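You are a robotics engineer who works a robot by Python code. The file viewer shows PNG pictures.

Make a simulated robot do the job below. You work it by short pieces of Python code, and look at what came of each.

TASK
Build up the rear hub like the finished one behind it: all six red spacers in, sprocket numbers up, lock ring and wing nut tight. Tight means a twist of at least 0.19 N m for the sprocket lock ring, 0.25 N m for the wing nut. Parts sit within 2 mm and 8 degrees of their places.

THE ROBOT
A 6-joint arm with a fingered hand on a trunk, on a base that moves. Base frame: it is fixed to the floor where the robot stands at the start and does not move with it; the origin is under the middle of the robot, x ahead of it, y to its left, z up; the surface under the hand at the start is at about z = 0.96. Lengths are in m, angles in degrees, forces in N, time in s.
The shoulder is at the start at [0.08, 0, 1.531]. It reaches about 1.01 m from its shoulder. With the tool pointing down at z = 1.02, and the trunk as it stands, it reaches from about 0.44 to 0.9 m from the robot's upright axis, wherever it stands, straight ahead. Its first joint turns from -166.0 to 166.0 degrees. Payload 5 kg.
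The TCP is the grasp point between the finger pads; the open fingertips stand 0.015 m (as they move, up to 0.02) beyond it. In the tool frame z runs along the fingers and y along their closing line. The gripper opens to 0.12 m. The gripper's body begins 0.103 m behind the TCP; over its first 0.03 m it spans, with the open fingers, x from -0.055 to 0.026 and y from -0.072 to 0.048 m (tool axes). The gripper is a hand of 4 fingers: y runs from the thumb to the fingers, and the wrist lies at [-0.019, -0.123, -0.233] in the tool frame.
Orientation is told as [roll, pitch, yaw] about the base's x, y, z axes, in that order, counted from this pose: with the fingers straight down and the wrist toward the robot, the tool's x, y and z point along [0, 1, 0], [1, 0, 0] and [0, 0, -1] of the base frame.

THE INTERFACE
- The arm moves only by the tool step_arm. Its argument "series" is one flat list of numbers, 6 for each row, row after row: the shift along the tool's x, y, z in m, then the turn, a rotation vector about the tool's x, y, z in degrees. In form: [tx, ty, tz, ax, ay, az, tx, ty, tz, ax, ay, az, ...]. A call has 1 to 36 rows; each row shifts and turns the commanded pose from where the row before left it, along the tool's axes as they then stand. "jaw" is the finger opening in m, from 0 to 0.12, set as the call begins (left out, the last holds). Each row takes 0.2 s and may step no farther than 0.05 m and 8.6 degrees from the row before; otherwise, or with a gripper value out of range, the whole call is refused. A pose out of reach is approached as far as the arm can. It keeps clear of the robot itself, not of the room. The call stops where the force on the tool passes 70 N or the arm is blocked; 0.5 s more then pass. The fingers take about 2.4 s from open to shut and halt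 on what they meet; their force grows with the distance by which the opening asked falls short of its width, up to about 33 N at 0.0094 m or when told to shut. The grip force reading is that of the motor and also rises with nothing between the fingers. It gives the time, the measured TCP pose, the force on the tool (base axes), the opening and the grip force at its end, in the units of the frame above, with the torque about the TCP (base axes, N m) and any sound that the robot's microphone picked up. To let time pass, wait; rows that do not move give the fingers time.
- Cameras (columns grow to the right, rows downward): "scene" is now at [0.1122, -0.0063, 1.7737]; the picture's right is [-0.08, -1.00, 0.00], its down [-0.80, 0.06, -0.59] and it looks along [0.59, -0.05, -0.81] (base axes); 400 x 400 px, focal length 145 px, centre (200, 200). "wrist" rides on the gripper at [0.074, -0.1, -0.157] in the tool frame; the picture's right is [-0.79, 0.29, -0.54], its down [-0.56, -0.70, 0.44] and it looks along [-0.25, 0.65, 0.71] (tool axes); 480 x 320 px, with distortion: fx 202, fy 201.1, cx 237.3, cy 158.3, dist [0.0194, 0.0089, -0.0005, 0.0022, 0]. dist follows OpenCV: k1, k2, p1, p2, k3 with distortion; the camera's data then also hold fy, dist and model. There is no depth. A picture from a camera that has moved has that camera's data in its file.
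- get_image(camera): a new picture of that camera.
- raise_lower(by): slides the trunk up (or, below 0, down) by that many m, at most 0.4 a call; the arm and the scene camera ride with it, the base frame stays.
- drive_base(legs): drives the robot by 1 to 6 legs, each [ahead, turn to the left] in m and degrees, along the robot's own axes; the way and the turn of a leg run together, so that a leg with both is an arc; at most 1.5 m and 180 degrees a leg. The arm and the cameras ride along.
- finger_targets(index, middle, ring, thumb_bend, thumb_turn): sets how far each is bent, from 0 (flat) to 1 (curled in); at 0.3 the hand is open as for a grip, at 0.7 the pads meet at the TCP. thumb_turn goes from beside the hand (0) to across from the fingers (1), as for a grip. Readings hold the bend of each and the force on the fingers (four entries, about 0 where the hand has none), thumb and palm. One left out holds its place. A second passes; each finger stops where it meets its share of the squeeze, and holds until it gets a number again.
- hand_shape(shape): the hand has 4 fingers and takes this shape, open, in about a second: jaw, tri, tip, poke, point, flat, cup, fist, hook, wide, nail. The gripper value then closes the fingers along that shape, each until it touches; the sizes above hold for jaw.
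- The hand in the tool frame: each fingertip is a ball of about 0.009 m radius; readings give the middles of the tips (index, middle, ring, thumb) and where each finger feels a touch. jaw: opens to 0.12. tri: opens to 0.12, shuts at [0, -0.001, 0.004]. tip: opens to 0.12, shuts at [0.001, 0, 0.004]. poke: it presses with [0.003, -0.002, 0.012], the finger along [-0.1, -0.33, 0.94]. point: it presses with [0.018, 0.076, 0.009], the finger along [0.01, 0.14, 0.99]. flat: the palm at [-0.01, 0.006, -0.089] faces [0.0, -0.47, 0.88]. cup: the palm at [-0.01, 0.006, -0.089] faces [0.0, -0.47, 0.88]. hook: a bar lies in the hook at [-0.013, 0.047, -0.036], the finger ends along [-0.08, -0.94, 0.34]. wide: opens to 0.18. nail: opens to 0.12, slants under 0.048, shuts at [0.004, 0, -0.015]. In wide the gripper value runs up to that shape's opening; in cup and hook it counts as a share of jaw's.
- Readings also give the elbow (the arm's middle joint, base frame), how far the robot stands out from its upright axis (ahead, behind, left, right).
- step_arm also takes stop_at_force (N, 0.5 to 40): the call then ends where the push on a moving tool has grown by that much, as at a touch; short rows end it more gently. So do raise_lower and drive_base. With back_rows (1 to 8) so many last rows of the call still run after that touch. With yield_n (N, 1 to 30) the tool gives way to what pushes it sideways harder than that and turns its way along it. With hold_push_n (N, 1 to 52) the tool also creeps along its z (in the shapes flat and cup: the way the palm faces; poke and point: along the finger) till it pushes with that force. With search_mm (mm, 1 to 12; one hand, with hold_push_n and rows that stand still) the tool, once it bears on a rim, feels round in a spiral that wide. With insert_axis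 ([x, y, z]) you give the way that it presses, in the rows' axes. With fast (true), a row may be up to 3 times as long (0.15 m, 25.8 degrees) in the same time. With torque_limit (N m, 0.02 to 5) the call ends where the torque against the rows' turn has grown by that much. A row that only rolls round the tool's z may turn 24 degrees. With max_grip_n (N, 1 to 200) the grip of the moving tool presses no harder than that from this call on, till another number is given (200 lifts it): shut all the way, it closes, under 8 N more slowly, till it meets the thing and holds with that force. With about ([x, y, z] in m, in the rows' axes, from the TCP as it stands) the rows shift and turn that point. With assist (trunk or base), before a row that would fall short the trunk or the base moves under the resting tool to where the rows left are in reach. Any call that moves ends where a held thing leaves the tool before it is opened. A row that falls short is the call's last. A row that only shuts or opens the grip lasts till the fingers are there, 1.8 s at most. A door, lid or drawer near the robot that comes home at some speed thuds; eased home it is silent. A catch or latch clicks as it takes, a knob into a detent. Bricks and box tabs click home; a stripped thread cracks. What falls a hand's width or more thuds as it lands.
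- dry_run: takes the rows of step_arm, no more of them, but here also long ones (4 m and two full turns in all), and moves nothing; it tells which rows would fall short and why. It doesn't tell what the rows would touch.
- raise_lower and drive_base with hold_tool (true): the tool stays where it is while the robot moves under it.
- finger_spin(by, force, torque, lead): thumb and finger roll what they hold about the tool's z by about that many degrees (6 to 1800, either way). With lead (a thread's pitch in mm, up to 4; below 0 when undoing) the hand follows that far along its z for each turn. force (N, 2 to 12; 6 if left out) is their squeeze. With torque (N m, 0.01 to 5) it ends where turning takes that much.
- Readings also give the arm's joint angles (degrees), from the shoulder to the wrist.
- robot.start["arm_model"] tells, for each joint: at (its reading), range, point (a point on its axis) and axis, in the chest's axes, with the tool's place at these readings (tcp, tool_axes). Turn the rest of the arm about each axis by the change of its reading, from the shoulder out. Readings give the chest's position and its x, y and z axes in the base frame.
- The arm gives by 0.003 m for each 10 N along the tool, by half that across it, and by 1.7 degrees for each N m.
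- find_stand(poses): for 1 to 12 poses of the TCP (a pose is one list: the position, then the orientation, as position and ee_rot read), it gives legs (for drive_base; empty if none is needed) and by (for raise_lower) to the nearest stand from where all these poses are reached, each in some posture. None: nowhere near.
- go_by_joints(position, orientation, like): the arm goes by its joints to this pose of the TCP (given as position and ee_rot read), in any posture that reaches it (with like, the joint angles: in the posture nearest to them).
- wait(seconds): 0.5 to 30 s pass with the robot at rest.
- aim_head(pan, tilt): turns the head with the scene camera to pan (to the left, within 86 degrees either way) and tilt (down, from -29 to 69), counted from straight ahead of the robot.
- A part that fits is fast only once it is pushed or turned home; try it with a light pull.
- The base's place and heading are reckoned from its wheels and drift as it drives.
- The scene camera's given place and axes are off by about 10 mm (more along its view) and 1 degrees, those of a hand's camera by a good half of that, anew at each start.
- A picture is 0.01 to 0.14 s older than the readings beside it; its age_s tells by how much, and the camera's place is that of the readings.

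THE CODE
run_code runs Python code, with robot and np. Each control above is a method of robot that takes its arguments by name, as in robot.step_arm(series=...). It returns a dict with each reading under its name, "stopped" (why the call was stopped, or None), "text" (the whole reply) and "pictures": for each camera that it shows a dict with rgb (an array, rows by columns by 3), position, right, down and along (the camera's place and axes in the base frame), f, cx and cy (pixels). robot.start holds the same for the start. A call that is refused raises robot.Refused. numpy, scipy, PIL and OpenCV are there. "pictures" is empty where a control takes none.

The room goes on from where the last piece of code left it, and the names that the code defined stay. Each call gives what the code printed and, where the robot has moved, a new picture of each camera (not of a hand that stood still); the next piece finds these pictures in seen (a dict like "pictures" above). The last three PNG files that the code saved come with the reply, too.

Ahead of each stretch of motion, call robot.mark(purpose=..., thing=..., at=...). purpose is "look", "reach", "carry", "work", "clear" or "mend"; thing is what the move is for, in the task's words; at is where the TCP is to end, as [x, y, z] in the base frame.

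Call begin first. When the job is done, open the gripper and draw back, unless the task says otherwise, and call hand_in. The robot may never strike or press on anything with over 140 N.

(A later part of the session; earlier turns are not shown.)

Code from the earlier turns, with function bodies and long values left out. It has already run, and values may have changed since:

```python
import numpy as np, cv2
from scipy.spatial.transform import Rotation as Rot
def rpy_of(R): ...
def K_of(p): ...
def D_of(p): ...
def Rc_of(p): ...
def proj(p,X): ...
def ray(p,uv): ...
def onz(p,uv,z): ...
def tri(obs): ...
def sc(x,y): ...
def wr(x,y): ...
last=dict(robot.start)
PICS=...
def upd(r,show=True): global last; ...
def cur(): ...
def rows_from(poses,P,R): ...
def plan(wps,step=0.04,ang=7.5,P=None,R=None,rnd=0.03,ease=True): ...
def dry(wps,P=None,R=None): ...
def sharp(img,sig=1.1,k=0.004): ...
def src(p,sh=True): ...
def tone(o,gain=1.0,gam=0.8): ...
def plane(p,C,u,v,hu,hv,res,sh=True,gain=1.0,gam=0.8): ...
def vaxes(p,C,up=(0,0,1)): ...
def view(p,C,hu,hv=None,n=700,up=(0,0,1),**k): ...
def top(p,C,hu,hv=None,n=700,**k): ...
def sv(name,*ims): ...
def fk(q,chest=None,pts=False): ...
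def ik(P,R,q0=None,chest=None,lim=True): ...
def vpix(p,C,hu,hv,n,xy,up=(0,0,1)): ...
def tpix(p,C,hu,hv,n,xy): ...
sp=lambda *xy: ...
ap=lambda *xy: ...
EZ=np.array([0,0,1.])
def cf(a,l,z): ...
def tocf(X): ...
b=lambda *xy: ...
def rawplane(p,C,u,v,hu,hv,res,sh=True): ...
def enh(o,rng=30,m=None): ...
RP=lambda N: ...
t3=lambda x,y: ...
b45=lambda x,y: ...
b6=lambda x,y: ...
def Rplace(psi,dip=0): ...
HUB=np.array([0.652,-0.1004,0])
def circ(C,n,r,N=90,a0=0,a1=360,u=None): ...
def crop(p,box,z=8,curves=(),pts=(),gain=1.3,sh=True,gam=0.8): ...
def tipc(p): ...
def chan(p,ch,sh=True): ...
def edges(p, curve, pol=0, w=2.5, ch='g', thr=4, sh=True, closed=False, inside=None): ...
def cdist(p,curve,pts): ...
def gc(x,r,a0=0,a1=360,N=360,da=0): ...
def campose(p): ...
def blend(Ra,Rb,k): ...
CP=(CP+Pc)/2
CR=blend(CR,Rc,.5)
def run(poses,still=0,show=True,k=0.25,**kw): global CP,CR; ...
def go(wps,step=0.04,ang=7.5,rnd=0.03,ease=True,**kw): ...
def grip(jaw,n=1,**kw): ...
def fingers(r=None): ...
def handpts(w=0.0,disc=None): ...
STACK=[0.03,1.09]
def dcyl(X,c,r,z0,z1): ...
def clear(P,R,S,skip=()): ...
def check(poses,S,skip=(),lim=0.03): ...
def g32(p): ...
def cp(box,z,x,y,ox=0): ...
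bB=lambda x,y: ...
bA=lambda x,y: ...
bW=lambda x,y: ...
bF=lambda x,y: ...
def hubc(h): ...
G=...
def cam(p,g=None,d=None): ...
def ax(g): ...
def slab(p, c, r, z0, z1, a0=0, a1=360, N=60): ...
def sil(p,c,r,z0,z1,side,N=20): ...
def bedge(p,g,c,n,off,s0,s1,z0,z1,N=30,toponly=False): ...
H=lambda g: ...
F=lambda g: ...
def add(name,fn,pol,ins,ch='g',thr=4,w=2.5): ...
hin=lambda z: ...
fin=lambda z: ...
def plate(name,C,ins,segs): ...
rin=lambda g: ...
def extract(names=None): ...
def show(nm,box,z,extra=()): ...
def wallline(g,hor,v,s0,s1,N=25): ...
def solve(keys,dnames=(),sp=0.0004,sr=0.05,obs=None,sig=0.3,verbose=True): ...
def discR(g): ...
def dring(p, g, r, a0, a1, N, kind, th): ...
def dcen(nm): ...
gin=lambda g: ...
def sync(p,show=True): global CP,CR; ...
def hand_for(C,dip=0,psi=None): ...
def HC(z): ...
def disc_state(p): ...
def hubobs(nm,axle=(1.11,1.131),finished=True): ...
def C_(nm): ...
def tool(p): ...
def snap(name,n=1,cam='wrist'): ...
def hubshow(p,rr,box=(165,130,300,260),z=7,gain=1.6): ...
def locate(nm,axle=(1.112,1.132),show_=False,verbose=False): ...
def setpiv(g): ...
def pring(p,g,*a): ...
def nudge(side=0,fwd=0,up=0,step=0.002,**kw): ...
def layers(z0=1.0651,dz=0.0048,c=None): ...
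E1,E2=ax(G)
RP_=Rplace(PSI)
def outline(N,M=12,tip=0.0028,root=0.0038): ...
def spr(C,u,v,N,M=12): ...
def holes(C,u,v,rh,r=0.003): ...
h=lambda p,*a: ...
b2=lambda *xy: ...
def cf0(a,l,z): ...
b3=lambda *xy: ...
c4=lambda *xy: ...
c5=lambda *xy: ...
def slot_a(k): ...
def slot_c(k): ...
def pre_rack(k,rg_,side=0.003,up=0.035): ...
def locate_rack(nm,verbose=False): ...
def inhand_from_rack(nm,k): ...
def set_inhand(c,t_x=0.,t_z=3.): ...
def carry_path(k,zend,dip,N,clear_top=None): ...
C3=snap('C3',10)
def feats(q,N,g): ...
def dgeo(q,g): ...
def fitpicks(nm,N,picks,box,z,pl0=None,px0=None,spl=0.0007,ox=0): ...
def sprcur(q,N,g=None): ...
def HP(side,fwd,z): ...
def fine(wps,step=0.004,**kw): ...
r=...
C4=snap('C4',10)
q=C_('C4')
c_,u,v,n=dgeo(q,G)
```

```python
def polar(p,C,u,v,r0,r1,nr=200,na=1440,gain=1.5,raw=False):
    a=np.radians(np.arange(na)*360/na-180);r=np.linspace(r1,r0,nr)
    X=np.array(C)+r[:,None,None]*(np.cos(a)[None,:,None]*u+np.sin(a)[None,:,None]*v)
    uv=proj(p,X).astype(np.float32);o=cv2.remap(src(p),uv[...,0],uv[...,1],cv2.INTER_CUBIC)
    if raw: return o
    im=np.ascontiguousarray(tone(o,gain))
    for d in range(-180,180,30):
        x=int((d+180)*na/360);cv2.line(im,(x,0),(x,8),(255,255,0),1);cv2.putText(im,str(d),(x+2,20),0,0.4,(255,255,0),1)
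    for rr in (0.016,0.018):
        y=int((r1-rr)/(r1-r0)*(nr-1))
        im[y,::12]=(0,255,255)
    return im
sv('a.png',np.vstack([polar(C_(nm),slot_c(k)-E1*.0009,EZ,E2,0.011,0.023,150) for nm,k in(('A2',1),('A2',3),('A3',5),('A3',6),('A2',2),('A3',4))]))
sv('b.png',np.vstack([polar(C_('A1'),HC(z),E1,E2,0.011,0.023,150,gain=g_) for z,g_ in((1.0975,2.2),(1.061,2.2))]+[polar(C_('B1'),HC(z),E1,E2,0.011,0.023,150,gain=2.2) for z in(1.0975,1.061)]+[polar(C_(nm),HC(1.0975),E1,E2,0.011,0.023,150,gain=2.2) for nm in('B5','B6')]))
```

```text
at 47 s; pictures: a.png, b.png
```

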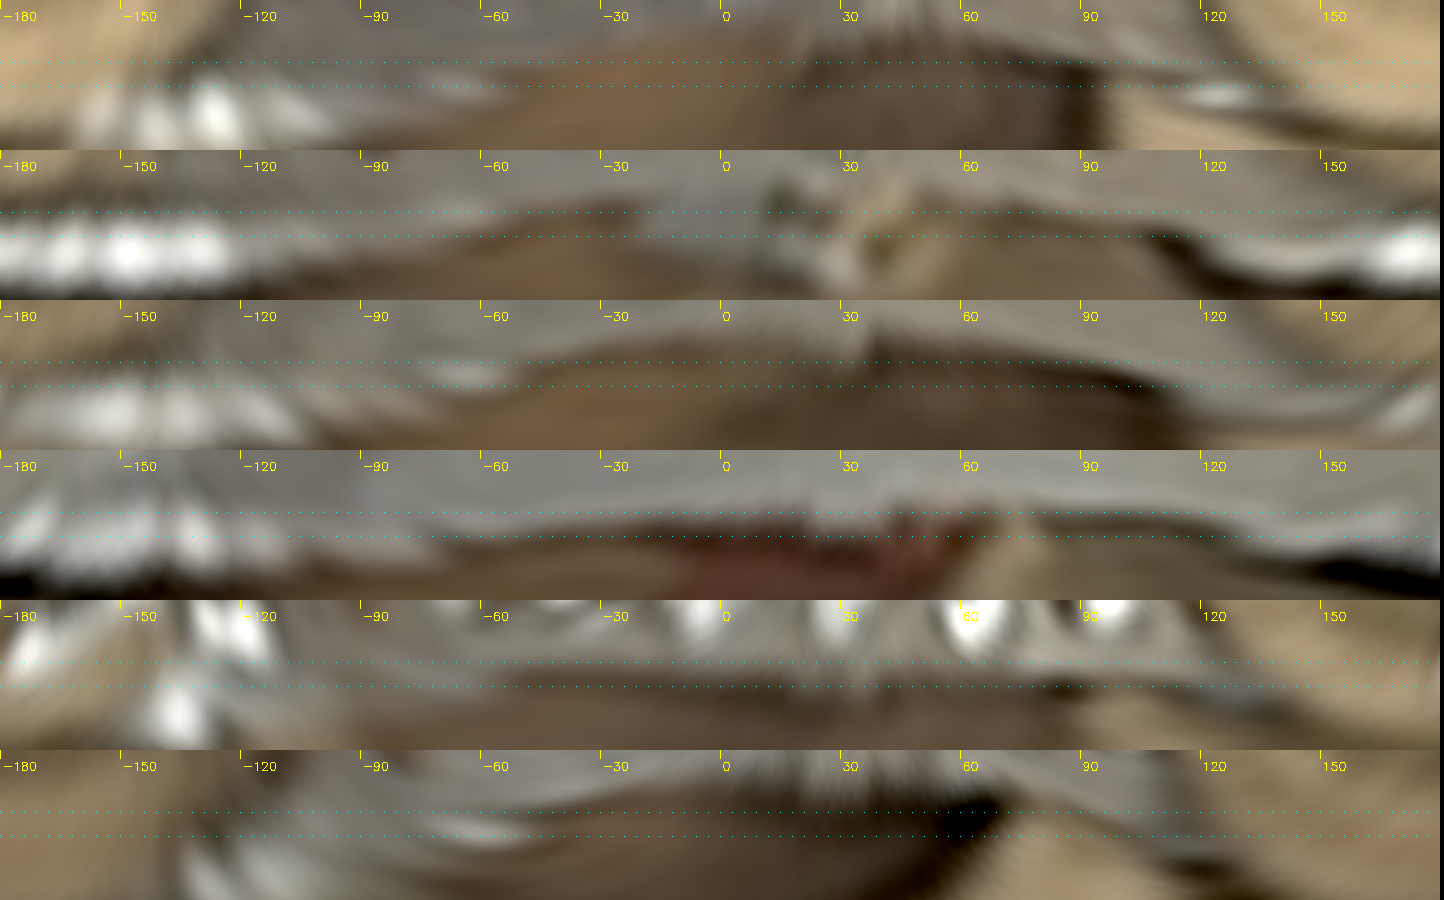

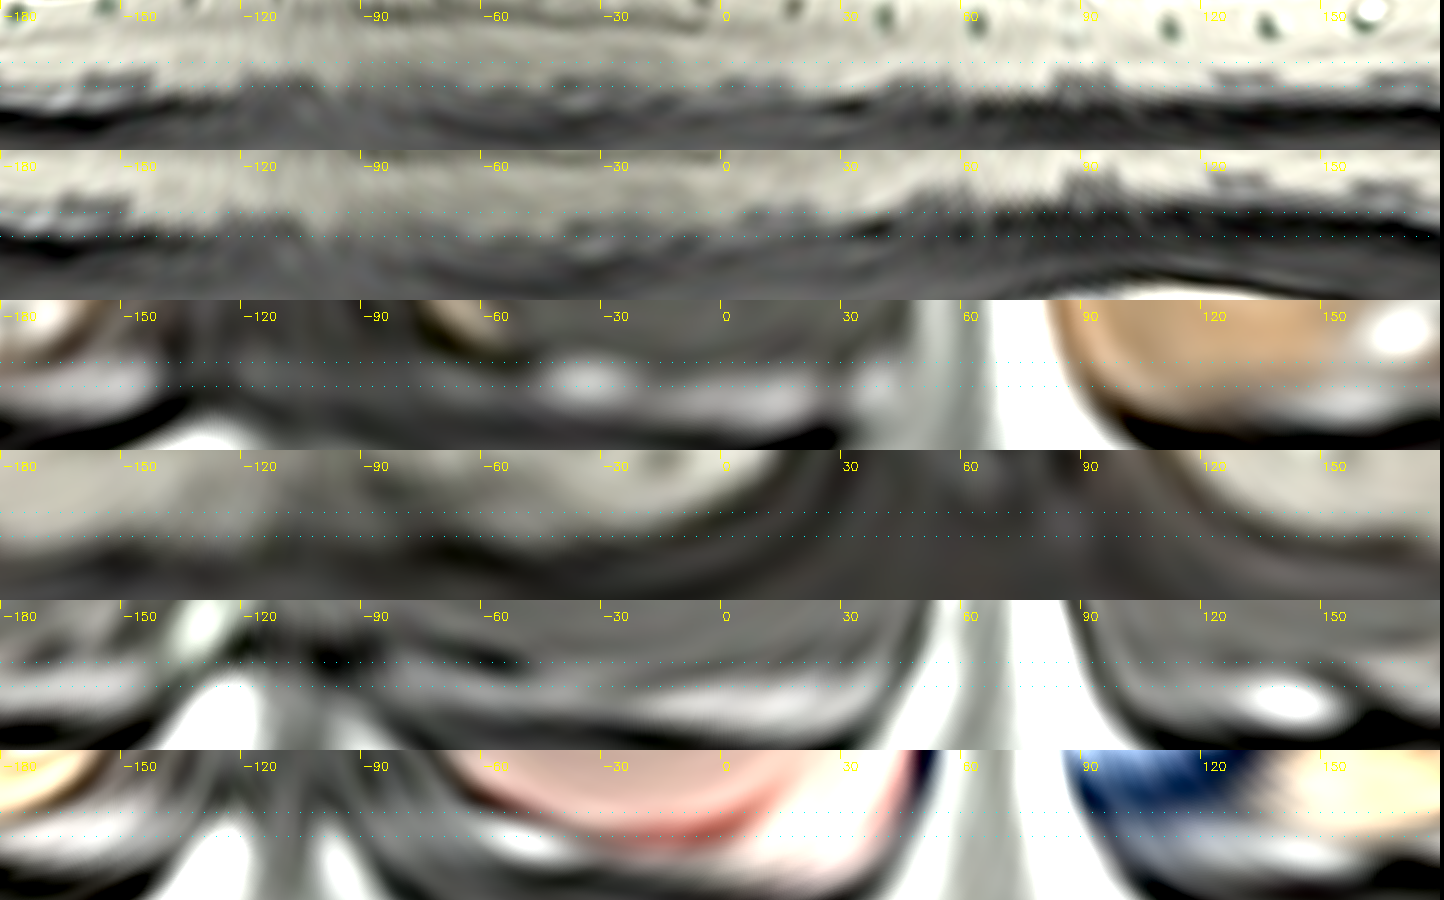

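```python
rows_=[]
for nm in('A4','A5','C1','C2'):
    rows_.append(polar(C_(nm),np.r_[F(G),1.0651],E1,E2,0.040,0.064,150,gain=1.5))
rows_.append(polar(C_('C1'),np.r_[F(G),1.0699],E1,E2,0.034,0.056,150,gain=1.5))
sv('a.png',np.vstack(rows_))
sv('b.png',plane(C_('C1'),np.r_[F(G),1.07],-E2,-E1,0.075,0.075,0.0002,gain=1.5),plane(C_('C2'),np.r_[F(G),1.07],-E2,-E1,0.075,0.075,0.0002,gain=1.5))
sv('c.png',np.vstack([np.hstack([plane(C_(nm),slot_c(k)+E1*.0,-E2,-EZ,0.025,0.025,0.0001,gain=1.6,gam=1.0) for nm,k in row]) for row in((('A3',6),('A3',5),('A2',1)),(('A2',3),('A2',5),('A2',6)))]))
```

```text
Traceback (most recent call last):
  File "code49", line 4, in <module>
    rows_.append(polar(C_(nm),np.r_[F(G),1.0651],E1,E2,0.040,0.064,150,gain=1.5))
                 ~~~~~^^^^^^^^^^^^^^^^^^^^^^^^^^^^^^^^^^^^^^^^^^^^^^^^^^^^^^^^^^
  File "code48", line 12, in polar
    im[y,::12]=(0,255,255)
    ~~^^^^^^^^
IndexError: index 298 is out of bounds for axis 0 with size 150
at 47 s; pictures: none, as the robot has not moved
```

```python
def polar(p,C,u,v,r0,r1,nr=200,na=1440,gain=1.5,raw=False,marks=(0.016,0.018),gam=0.8):
    a=np.radians(np.arange(na)*360/na-180);r=np.linspace(r1,r0,nr)
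    X=np.array(C)+r[:,None,None]*(np.cos(a)[None,:,None]*u+np.sin(a)[None,:,None]*v)
    uv=proj(p,X).astype(np.float32);o=cv2.remap(src(p),uv[...,0],uv[...,1],cv2.INTER_CUBIC)
    if raw: return o
    im=np.ascontiguousarray(tone(o,gain,gam))
    for d in range(-180,180,30):
        x=int((d+180)*na/360);cv2.line(im,(x,0),(x,8),(255,255,0),1);cv2.putText(im,str(d),(x+2,20),0,0.4,(255,255,0),1)
    for rr in marks:
        y=int((r1-rr)/(r1-r0)*(nr-1))
        if 0<=y<nr: im[y,::12]=(0,255,255)
    return im
rows_=[]
for nm in('A4','A5','C1','C2'):
    rows_.append(polar(C_(nm),np.r_[F(G),1.0651],E1,E2,0.040,0.064,150,gain=1.5))
rows_.append(polar(C_('C1'),np.r_[F(G),1.0699],E1,E2,0.034,0.056,150,gain=1.5))
sv('a.png',np.vstack(rows_))
sv('b.png',plane(C_('C1'),np.r_[F(G),1.07],-E2,-E1,0.075,0.075,0.0002,gain=1.5),plane(C_('C2'),np.r_[F(G),1.07],-E2,-E1,0.075,0.075,0.0002,gain=1.5))
sv('c.png',np.vstack([np.hstack([plane(C_(nm),slot_c(k)+E1*.0,-E2,-EZ,0.025,0.025,0.0001,gain=1.6,gam=1.0)[:500,:500] for nm,k in row]) for row in((('A3',6),('A3',5),('A2',1)),(('A2',3),('A2',5),('A2',6)))]))
```

```text
at 47 s; pictures: a.png, b.png, c.png
```

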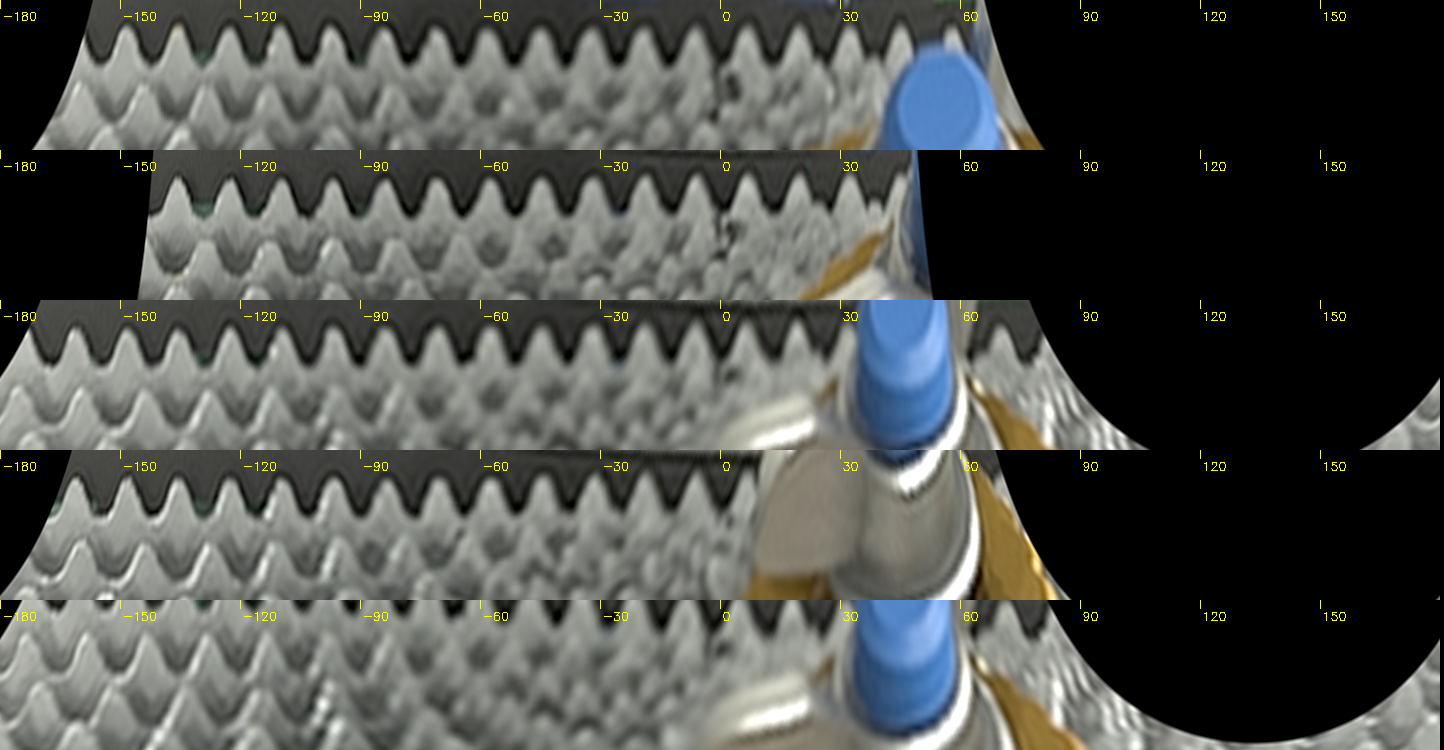

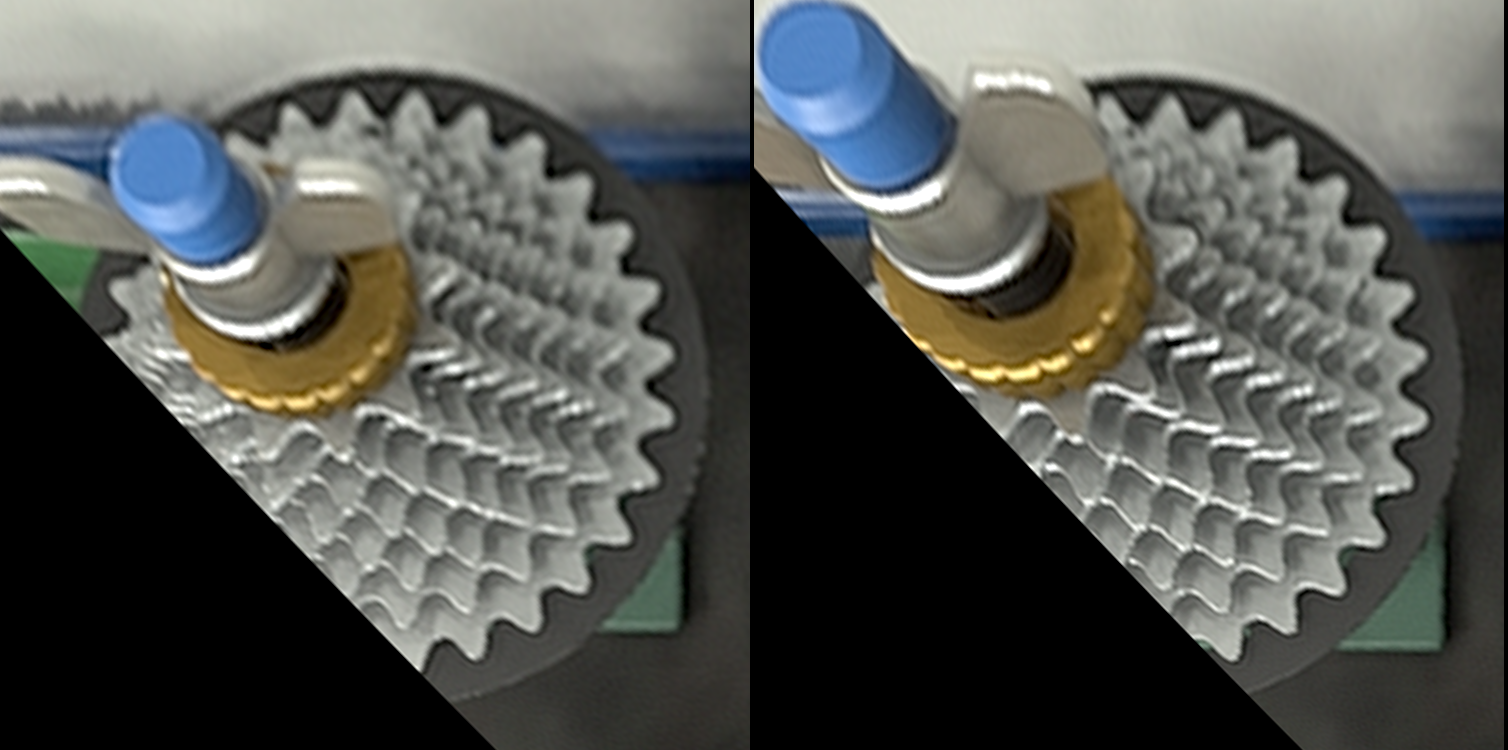

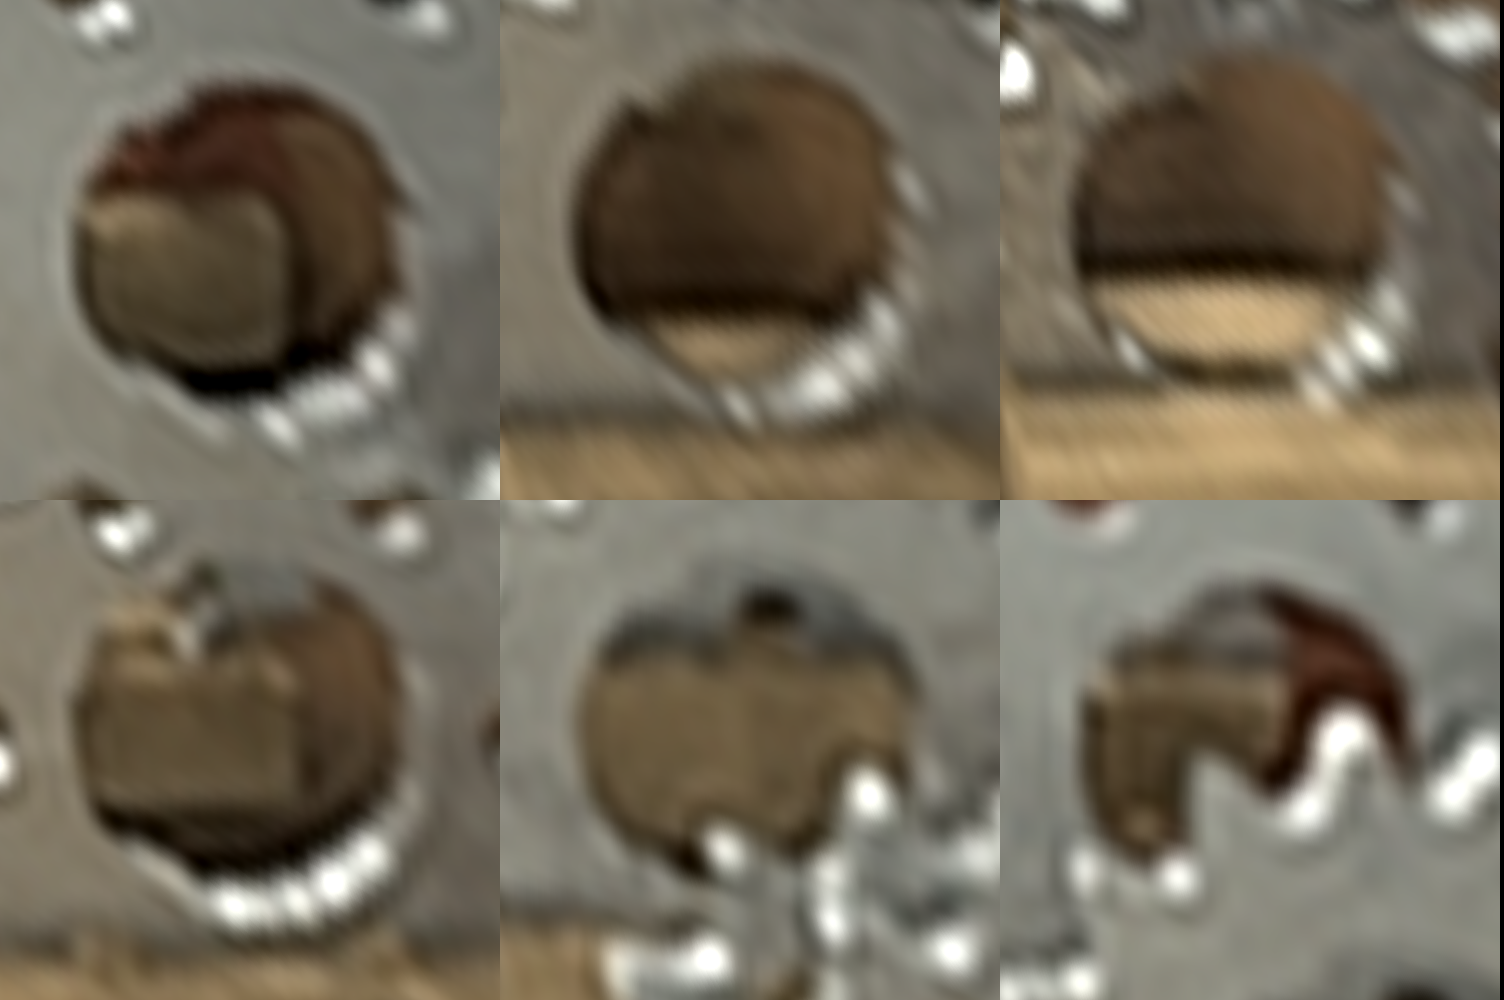

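```python
def num_az(p):
    c,u,v,n=dgeo(C_(p['name']),G);return np.degrees(np.arctan2(u@E2,u@E1))
print('number azimuth now',num_az(C4))
def hand_az(C,dip=0,az=-120.,roll=0):
    # hand pose that puts the disc centre at C with its number at azimuth az (cart frame)
    best=az+180
    for it in range(2):
        R=Rplace(best,dip)@Rot.from_rotvec([0,0,np.radians(roll)]).as_matrix()@discR(G).T
        D=R@discR(G);a=np.radians(G['t_y']);u=-D[:,2]*np.cos(a)+D[:,0]*np.sin(a)
        best+=(az-np.degrees(np.arctan2(u@E2,u@E1))+180)%360-180
    return np.array(C)-R@np.array([G['dx'],G['dy'],G['dz']]),R
G.update(px=-0.0009,pl=0.0416,py=0.0011,t_x=-0.7,t_z=7.6,t_y=1.7);setpiv(G)
sync(C4);disc_state(C4)
PSI=60;RP_=Rplace(PSI)
w=hand_az(HP(0,-0.5,1.0962),2)
check([w],handpts(0),lim=0.04)
robot.mark(purpose='work',thing='28 tooth sprocket',at=list(w[0]))
poses=[]
P0,R0c=CP,CR;cd=np.array([G['dx'],G['dy'],G['dz']])
def about(wps,step=0.004,ang=2.5):
    # interpolate the disc centre, not the TCP
    cd=np.array([G['dx'],G['dy'],G['dz']]);out=[];P,R=CP+CR@cd,CR
    for p,r in wps:
        out+=plan([(p+r@cd,r)],step,ang,P=P,R=R,ease=False);P,R=out[-1]
    return [(p-r@cd,r) for p,r in out]
r=run(about([w]),still=2,stop_at_force=5);print(r.get('mean force'))
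C5=snap('C5',10);locate('C5');disc_state(C5);print(num_az(C5))
q=C_('C5')
sv('a.png',crop(q,(165,160,290,260),7,sprcur(q,28)+[circ(HC(G['z3']),EZ,0.017,40)],gain=1.2),crop(q,(195,195,240,240),14,gain=1.8))
```

```text
number azimuth now -127.6996064831853
cam-pose minus cmd [-0.4   1.17 -1.3 ] [ 0.1  -0.06  0.02]
disc centre off axis (side,fwd) mm [-0.11 -1.33] z 1.0948 normal [ 0.  -5.1]
rows 1 near: {'hub': (-0.002, 0)} ik err 0.0 q end [ 37.  10.   0. 109.  49. -95. 115.] max dq 
t 48.4 cf [0.6278 0.0635 1.0998] rpy [76.1, 82.5, -63.8] err mm [-0.5 -1.   1. ] [-0.1  0.6 -0.6] F [-0.2, -0.1, 1.5] T [-0.07, 0.05, 0.01] w 0.0001 g 24.6 stop: stopped in row 6: the force on the tool changed by as much as was asked; the commanded pose now lies on the row's line, as far along as the tool got
[-3.2, 0.03, 3.84]
C5 pose corr [-0.62 -1.22 -0.51] [-0.11 -0.01  0.  ]
disc centre off axis (side,fwd) mm [-1.21 -1.45] z 1.0962 normal [-0.4 -2.5]
-120.50844619520802
at 48 s; pictures: scene, wrist, a.png
```

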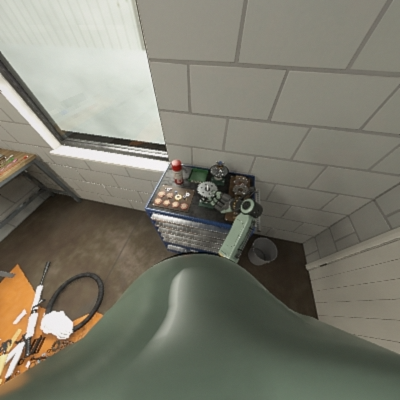

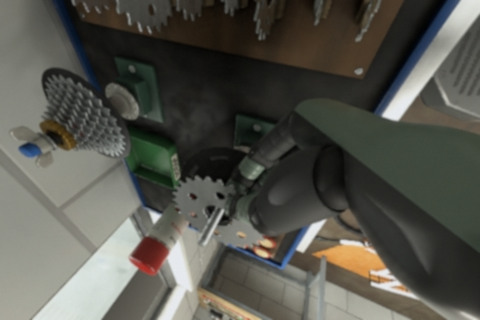

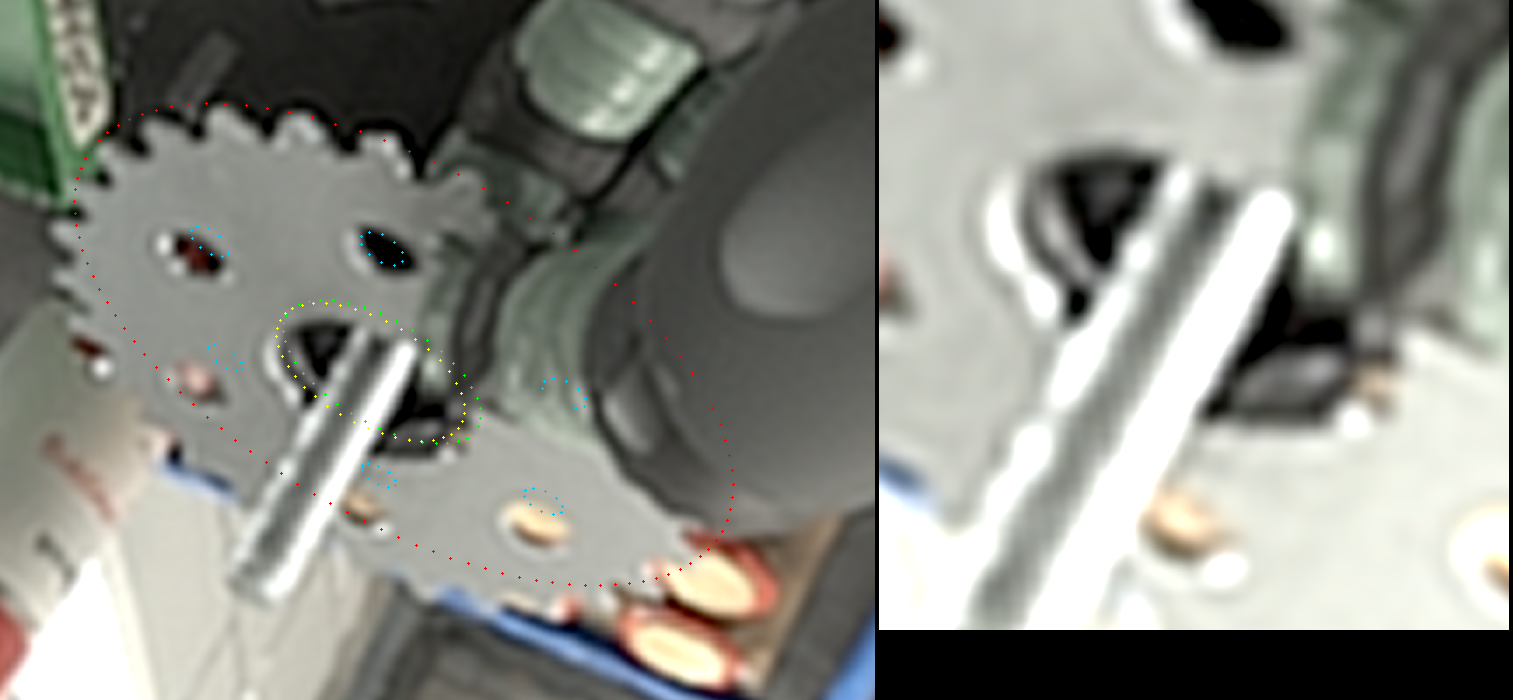

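```python
Gfree=dict(G)
G.update(t_x=4.,t_z=7.)
fitpicks('C5',28,[('h',192,253),('h',381,249),('h',196,383),('h',365,510),('h',538,524),('t',222,110),('t',300,114),('t',150,120),('t',98,145),('t',53,227),('t',430,598),('t',610,612),('t',665,597)],(165,160),7)
disc_state(C5);print(num_az(C5))
def fhub(z=None):
    z=z or G['z3'];a=np.arange(360.);r=np.where(abs((a-10+20)%40-20)<=9,0.017,0.0153)
    return HC(z)+r[:,None]*(np.cos(np.radians(a))[:,None]*E1+np.sin(np.radians(a))[:,None]*E2)
def bore(q,dz=-0.0009):
    c,u,v,n=dgeo(q,G);a=np.arange(0,360.,2);r=np.where(abs((a-30+60)%120-60)<=9,0.0158,0.0175);w=np.cross(-n,u)
    return c+n*dz+r[:,None]*(np.cos(np.radians(a))[:,None]*u+np.sin(np.radians(a))[:,None]*w)
sv('a.png',crop(q,(165,160,290,260),6,sprcur(q,28),gain=1.2),crop(q,(195,195,240,240),16,[bore(q),fhub()[::2]],gain=1.6))
# height of the freehub top, from the views that show it
ims=[]
for nm in('B1','B5','B6'):
    qq=C_(nm);c_=proj(qq,HC(1.0975));ims.append(crop(qq,(c_[0]-21,c_[1]-21,c_[0]+21,c_[1]+21),12,[fhub(1.0975)[::3],circ(HC(1.0975),EZ,0.0135,40)],gain=2.0))
sv('b.png',*ims)
```

```text
{'px': -0.0006, 'pl': 0.0412, 'py': 0.0007, 't_x': 4.8441, 't_z': 7.9991, 't_y': 1.3221} res [ 2.1  1.9 -0.3  1.3  3.3  1.9 -1.1 -0.6 -1.  -0.5 -0.9 -0.3 -0.6 -0.1  0.1  0.  -0.2  0.6 -0.6  0.2 -0.1  0.4]
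disc centre off axis (side,fwd) mm [-1.22 -1.86] z 1.1006 normal [-0.6  3. ]
-120.56099561265088
at 48 s; pictures: a.png, b.png
```

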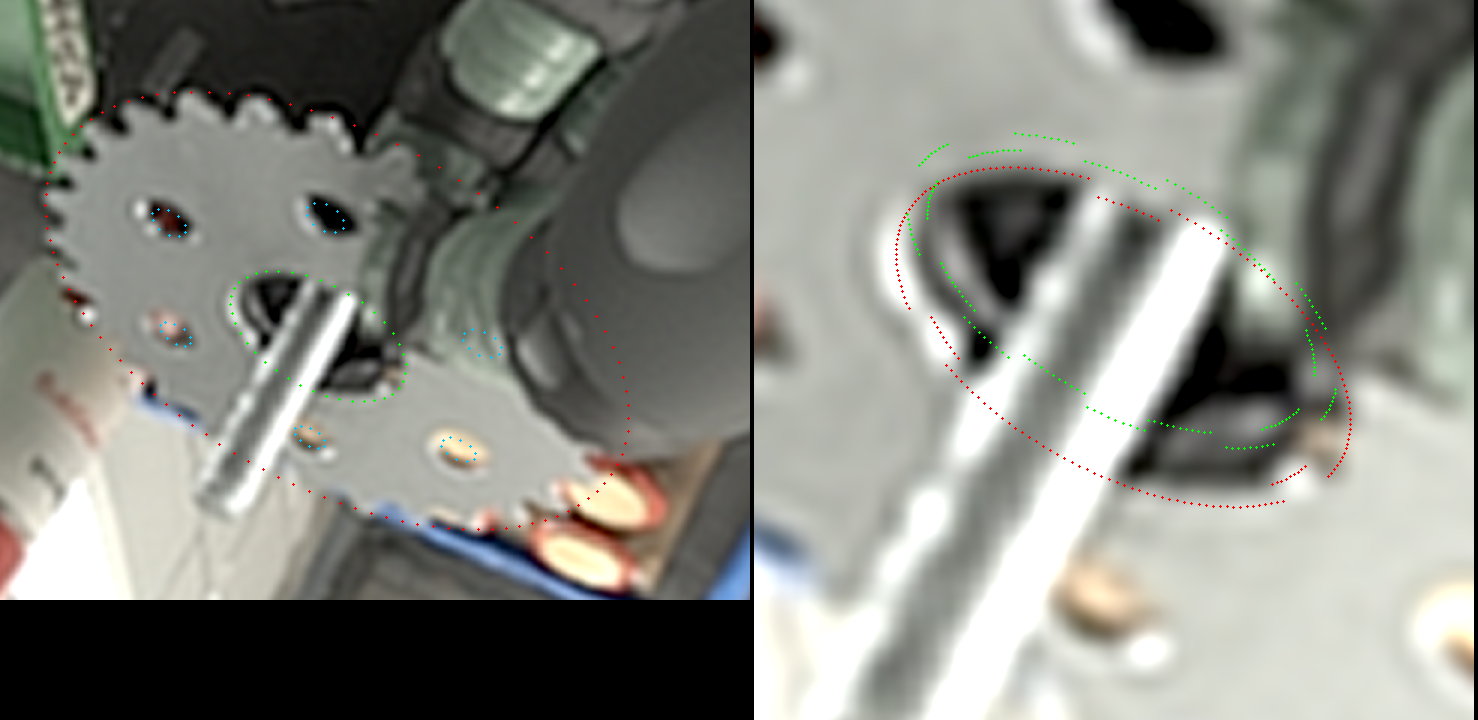

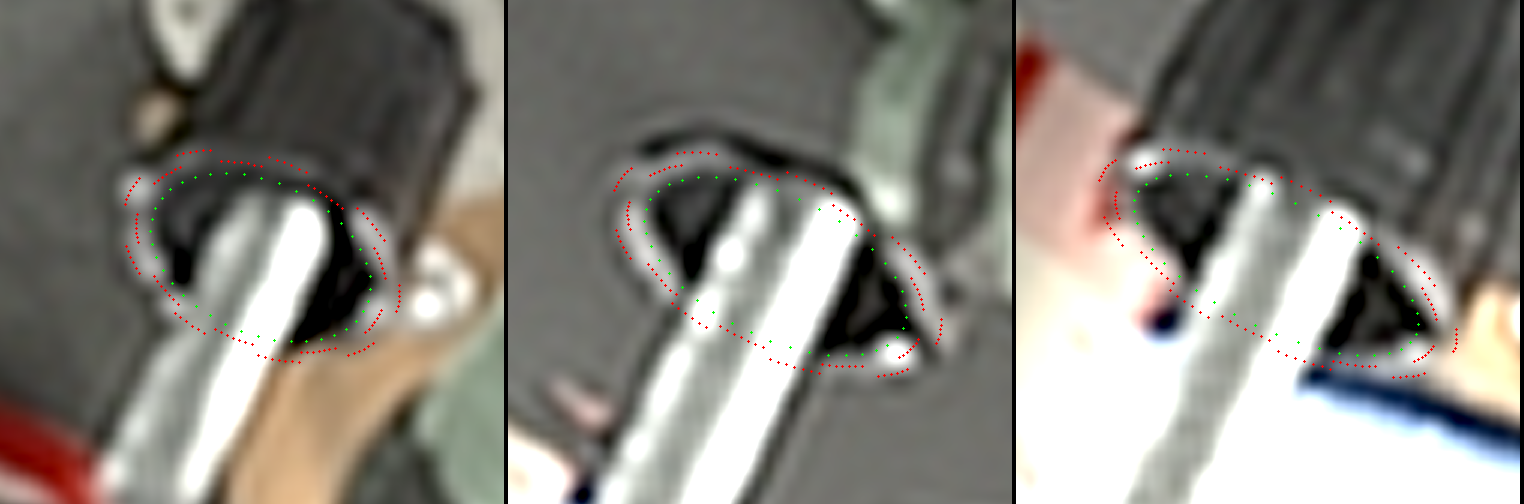

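```python
def ft(n=5):
    Fs=[];Ts=[]
    for i in range(n):
        r=upd(robot.wait(seconds=0.5),False);Fs.append(r.get('mean force',r['ft_force']));Ts.append(r['ft_torque'])
    Fm=np.mean(Fs,0);Tm=np.mean(Ts,0)
    print('F side,up,fwd',(np.array([RP_[:,0],EZ,RP_[:,2]])@Fm).round(2),'T about side,up,fwd',(np.array([RP_[:,0],EZ,RP_[:,2]])@Tm).round(3));return np.array(Fs),np.array(Ts)
Fs,Ts=ft(5);print(Fs,Ts);print(last['text'])
```

```text
F side,up,fwd [ 0.57  1.92 -1.37] T about side,up,fwd [-0.075 -0.014  0.006]
[[-0.59 -1.72  1.91]
 [-0.77 -1.59  1.66]
 [-0.77 -1.27  2.07]
 [-0.67 -1.19  2.04]
 [-0.38 -0.94  1.94]] [[-0.09  0.08 -0.02]
 [-0.06  0.09  0.01]
 [-0.01  0.08  0.  ]
 [-0.04  0.03 -0.03]
 [-0.03  0.02 -0.03]]
clock: 50.9
position: [0.6171, -0.1314, 1.0999]
ee_rot: [77.0, 82.5, -62.9]
ft_force: [-0.6, -1.8, 1.9]
mean force: [-0.38, -0.94, 1.94]
ft_torque: [-0.03, 0.02, -0.03]
width: 0.0001
gripper_force: 24.9
shape: jaw
bend: [0.7, 0.71, 0.71, 0.7, 1.0]
finger forces: [15.1, 10.3, 0.9, 0.0, 23.9, 0.0]
fingertips: [[0.0028, 0.0075, 0.0038], [-0.0135, 0.0062, 0.0033], [-0.0346, 0.0041, -0.0002], [-0.0003, -0.0075, 0.0029]]
touch: [[0.004, 0.0018, 0.0023], [-0.0121, -0.0005, 0.0039], [-0.0342, -0.0046, -0.0013], [-0.0027, -0.0003, 0.004]]
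joint angles: [36.7, 10.1, 0.0, 110.3, 48.2, -95.4, 115.6]
elbow: [0.1674, -0.062, 1.0895]
trunk travel left (down, up): [-0.761, 0.079]
robot x, y, heading: [0.0015, -0.0032, 0.1]
stands out: [0.637, 0.296, 0.338, 0.338]
chest position: [-0.0008, -0.0, 1.483]
chest axes: [[1.0, 0.0, 0.0002], [0.0, 1.0, 0.0002], [-0.0002, -0.0002, 1.0]]
head pan, tilt: [-4.4, 53.8]
at 51 s; pictures: scene, wrist
```

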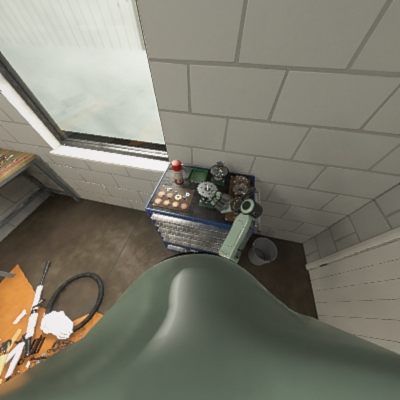

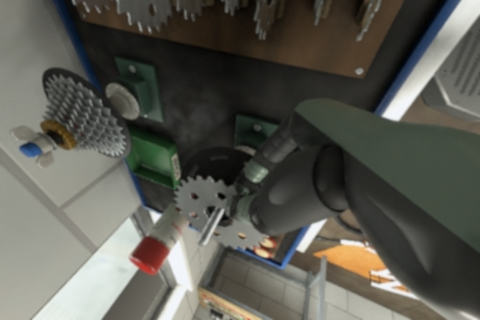

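```python
C6=snap('C6',12);locate('C6');q=C_('C6')
sv('a.png',crop(q,(165,110,310,260),6,[circ(HC(1.0633),EZ,G['rg'],160)]+tipc(C6)[:2],gain=2.2),crop(C_('C3'),(165,110,270,260),6,[circ(HC(1.0633),EZ,G['rg'],160)],gain=2.2))
S2=snap('S2',4,'scene')
sv('b.png',view(S2,HC(1.08),0.16,0.13,n=900,gain=1.4))
```

```text
C6 pose corr [ 0.32  0.27 -0.33] [-0.02 -0.04  0.04]
at 51 s; pictures: a.png, b.png
```

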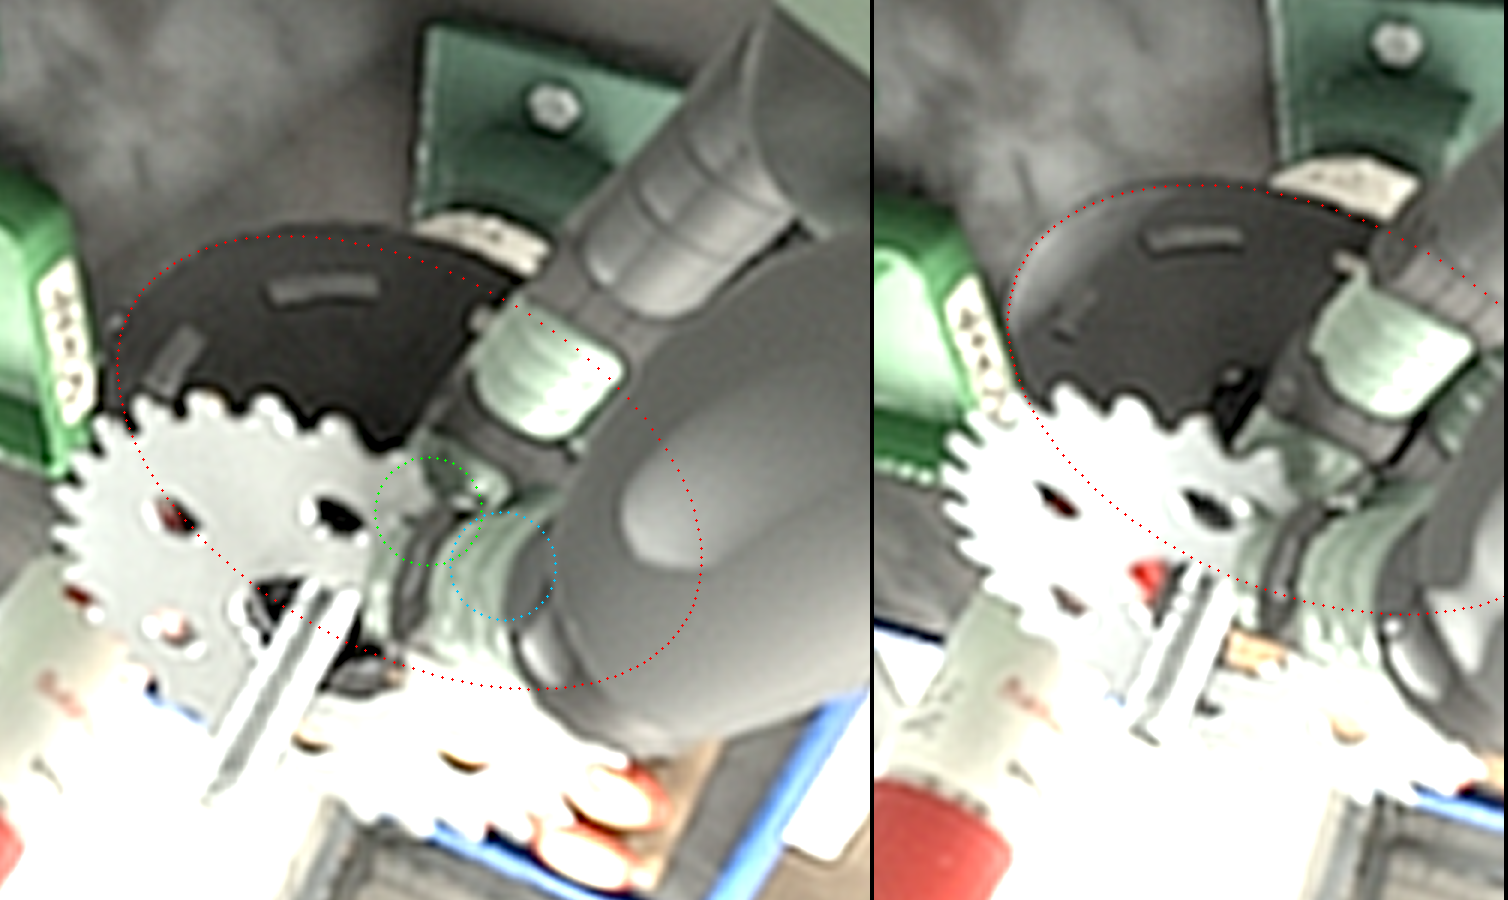

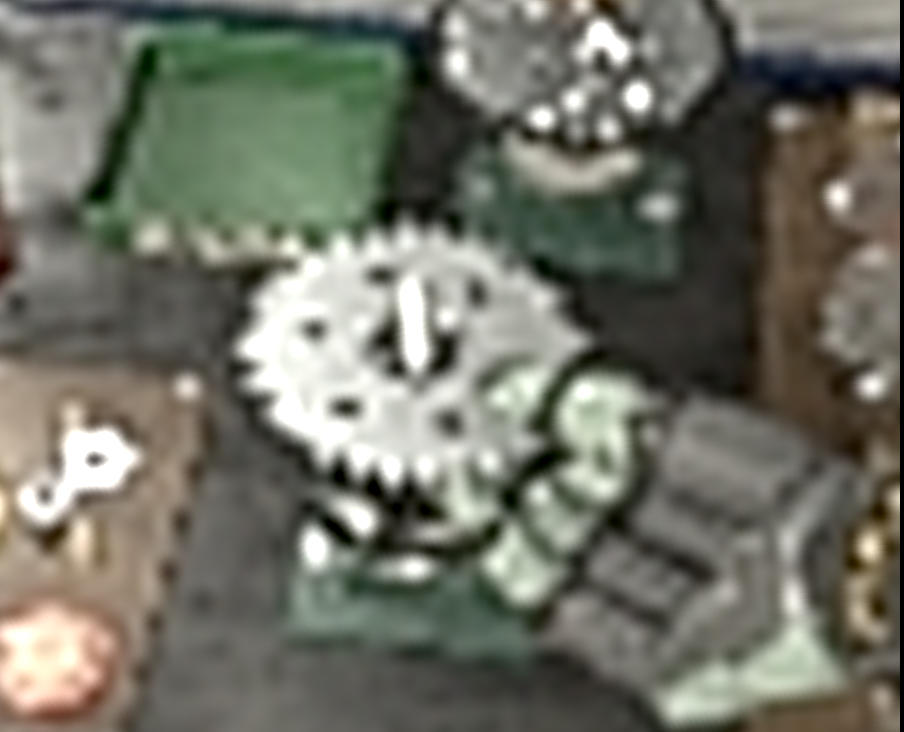

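```python
def toolplane(nm,x=0.008,c=(0.01,-0.03),h=0.06,res=0.00018,gain=1.8):
    q=C_(nm);P,R=tool(q)
    im=np.ascontiguousarray(plane(q,P+R@np.array([x,c[0],c[1]]),R[:,2],R[:,1],h,h,res,gain=gain))
    for v in np.arange(-0.1,0.1,0.01):
        a=int((v-c[1]+h)/res);b=int((v-c[0]+h)/res)
        if 0<=a<im.shape[1]: im[::8,a]=(255,255,0);cv2.putText(im,'%d'%round(v*1000),(a+2,12),0,.4,(255,255,0),1)
        if 0<=b<im.shape[0]: im[b,::8]=(255,255,0);cv2.putText(im,'%d'%round(v*1000),(2,b-2),0,.4,(255,255,0),1)
    return im
sv('a.png',toolplane('A4',c=(0.025,-0.035)),toolplane('C3',c=(0.025,-0.035)))
```

```text
at 51 s; pictures: a.png
```

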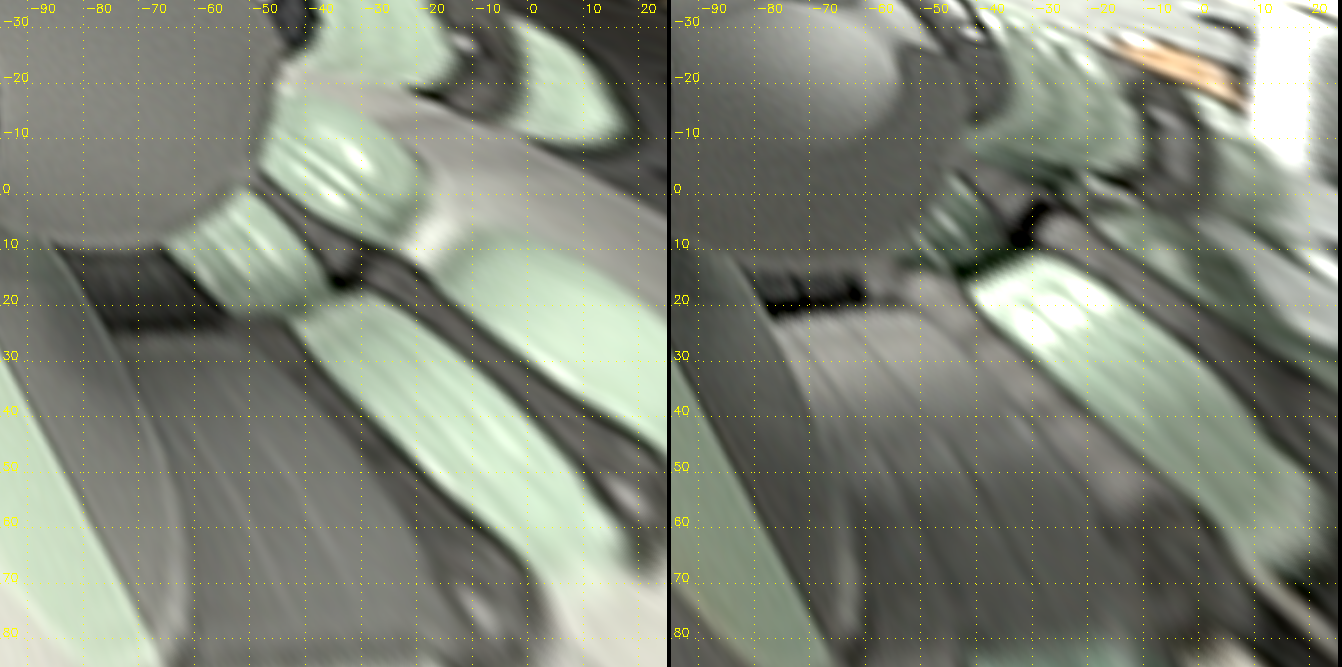

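```python
def ontoolx(nm,uv,x):
    q=C_(nm);P,R=tool(q);o=R.T@(q['position']-P);d=R.T@ray(q,uv);return (o+d*(x-o[0])/d[0])*1000
for x in(0.017,0.019):
    print('A4 DIP',ontoolx('A4',cp((200,140),8,317,205),x),'PIP',ontoolx('A4',cp((200,140),8,455,30),x))
    print('A6 DIP',ontoolx('A6',cp((130,130),5,537,215),x),'PIP',ontoolx('A6',cp((130,130),5,625,103),x))
    print('thumb A6',ontoolx('A6',cp((130,130),5,524,390),x-.008),ontoolx('A6',cp((130,130),5,629,403),x-.006))
print('A4 mid link',ontoolx('A4',cp((200,140),8,432,178),0.008),'A6',ontoolx('A6',cp((130,130),5,608,200),0.008))
```

```text
A4 DIP [17.     33.9556 -5.5478] PIP [ 17.      52.2807 -28.1729]
A6 DIP [17.     22.4617 -7.5039] PIP [ 17.      40.7709 -29.5422]
thumb A6 [  9.     -15.3578 -12.0533] [ 11.     -30.3769 -50.4974]
A4 DIP [ 19.      29.4574 -10.7099] PIP [ 19.      47.1665 -32.5744]
A6 DIP [ 19.      18.3498 -12.6002] PIP [ 19.      36.0436 -33.8978]
thumb A6 [ 11.     -17.8616 -16.4108] [ 13.     -32.4985 -53.814 ]
A4 mid link [  8.      39.1409 -17.077 ] A6 [  8.      27.8107 -17.6616]
at 51 s; pictures: none, as the robot has not moved
```

```python
def handpts(w=0.0,disc=None):
    h=w/2;S=[]
    for x in (0.008,-0.014,-0.036):
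        A=np.array([[0.008+h,0.004],[0.020+h*1.1,-0.010+h*.2],[0.038+h*1.1,-0.032+h*.15],[0.04+h*.3,-0.075],[0.034,-0.1]])
        for i in range(4):
            for t in np.linspace(0,1,4,endpoint=False): y,z=A[i]*(1-t)+A[i+1]*t;S.append((x,y,z,.0095+.001*i))
    S+=[(0,-0.009-h,0.003,.011),(0,-0.017-h*.95,-0.014,.012),(0,-0.024-h*.8,-0.033,.013),(0,-0.032-h*.6,-0.052,.016),(0,-0.048-h*.2,-0.09,.022),(-0.015,-0.01,-0.125,.045),(-0.018,-0.06,-0.16,.045),(-0.019,-0.123,-0.233,.055),(0.074,-0.1,-0.157,.03)]
    if disc is not None:
        c,n,r=disc
        S+=[tuple(q)+(0.002,) for q in circ(c,n,r,24)]
    return np.array(S)
STK=[(0.066,1.0633),(0.017,1.0975)]
_clear=clear
def clear(P,R,S,skip=()):
    STACK[:]=[0.017,1.0975];d=_clear(P,R,S,skip)
    X=P+S[:,:3]@R.T
    if 'stack' not in skip: d['stack']=min((dcyl(X,HUB,r,0.95 if r<0.03 else z-0.003,z)-S[:,3]).min() for r,z in STK)
    return d
for nm in('C3','C4','C5','C6'): print(nm,clear(*tool(PICS[nm]),handpts(0))['stack'])
G.update({k:Gfree[k] for k in('px','pl','py','t_x','t_z','t_y')});setpiv(G)
sync(C6)
w1=hand_az(HP(0,1.0,1.104),5);w2=hand_az(HP(0,1.5,1.107),13)
robot.mark(purpose='mend',thing='28 tooth sprocket',at=list(w2[0]))
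r=run(about([w1,w2]),still=2);print(r.get('mean force'));fingers()
C7=snap('C7',12);locate('C7',axle=(1.114,1.133));disc_state(C7);print(num_az(C7))
q=C_('C7')
sv('a.png',crop(q,(165,160,290,260),9,sprcur(q,28),gain=1.2))
```

```text
C3 0.005510192426493539
C4 -0.002077146748653105
C5 -0.0038694990340032197
C6 -0.0035377546898297425
cam-pose minus cmd [-1.46  1.33 -0.27] [ 0.02 -0.16  0.07]
t 52.6 cf [0.6309 0.0671 1.1173] rpy [31.6, 75.8, -107.4] err mm [ 1.2 -0.7 -0.8] [ 0.2 -0.2 -0.3] F [0.1, -0.1, -1.6] T [-0.05, 0.02, 0.0] w 0.0001 g 24.8 stop: None
[-0.07, 0.11, -1.23]
   bend: [0.7, 0.71, 0.71, 0.7, 1.0]
   finger forces: [17.5, 8.1, 0.6, 0.1, 24.1, 0.0]
   fingertips: [[0.0028, 0.0075, 0.0038], [-0.0135, 0.0062, 0.0033], [-0.0342, 0.003, -0.0001], [-0.0013, -0.0073, 0.003]]
   touch: [[0.0041, 0.0021, 0.0033], [-0.0121, -0.0006, 0.0034], [-0.0341, -0.0036, 0.0004], [-0.0017, -0.0008, 0.0034]]
   joint angles: [32.7, 15.1, 0.0, 114.0, 38.8, -105.3, 121.4]
C7 pose corr [-0.24 -0.63 -0.74] [-0.01 -0.01  0.01]
disc centre off axis (side,fwd) mm [-0.49  2.76] z 1.1066 normal [ -0.5 -12.6]
-120.19231079985758
at 53 s; pictures: scene, wrist, a.png
```

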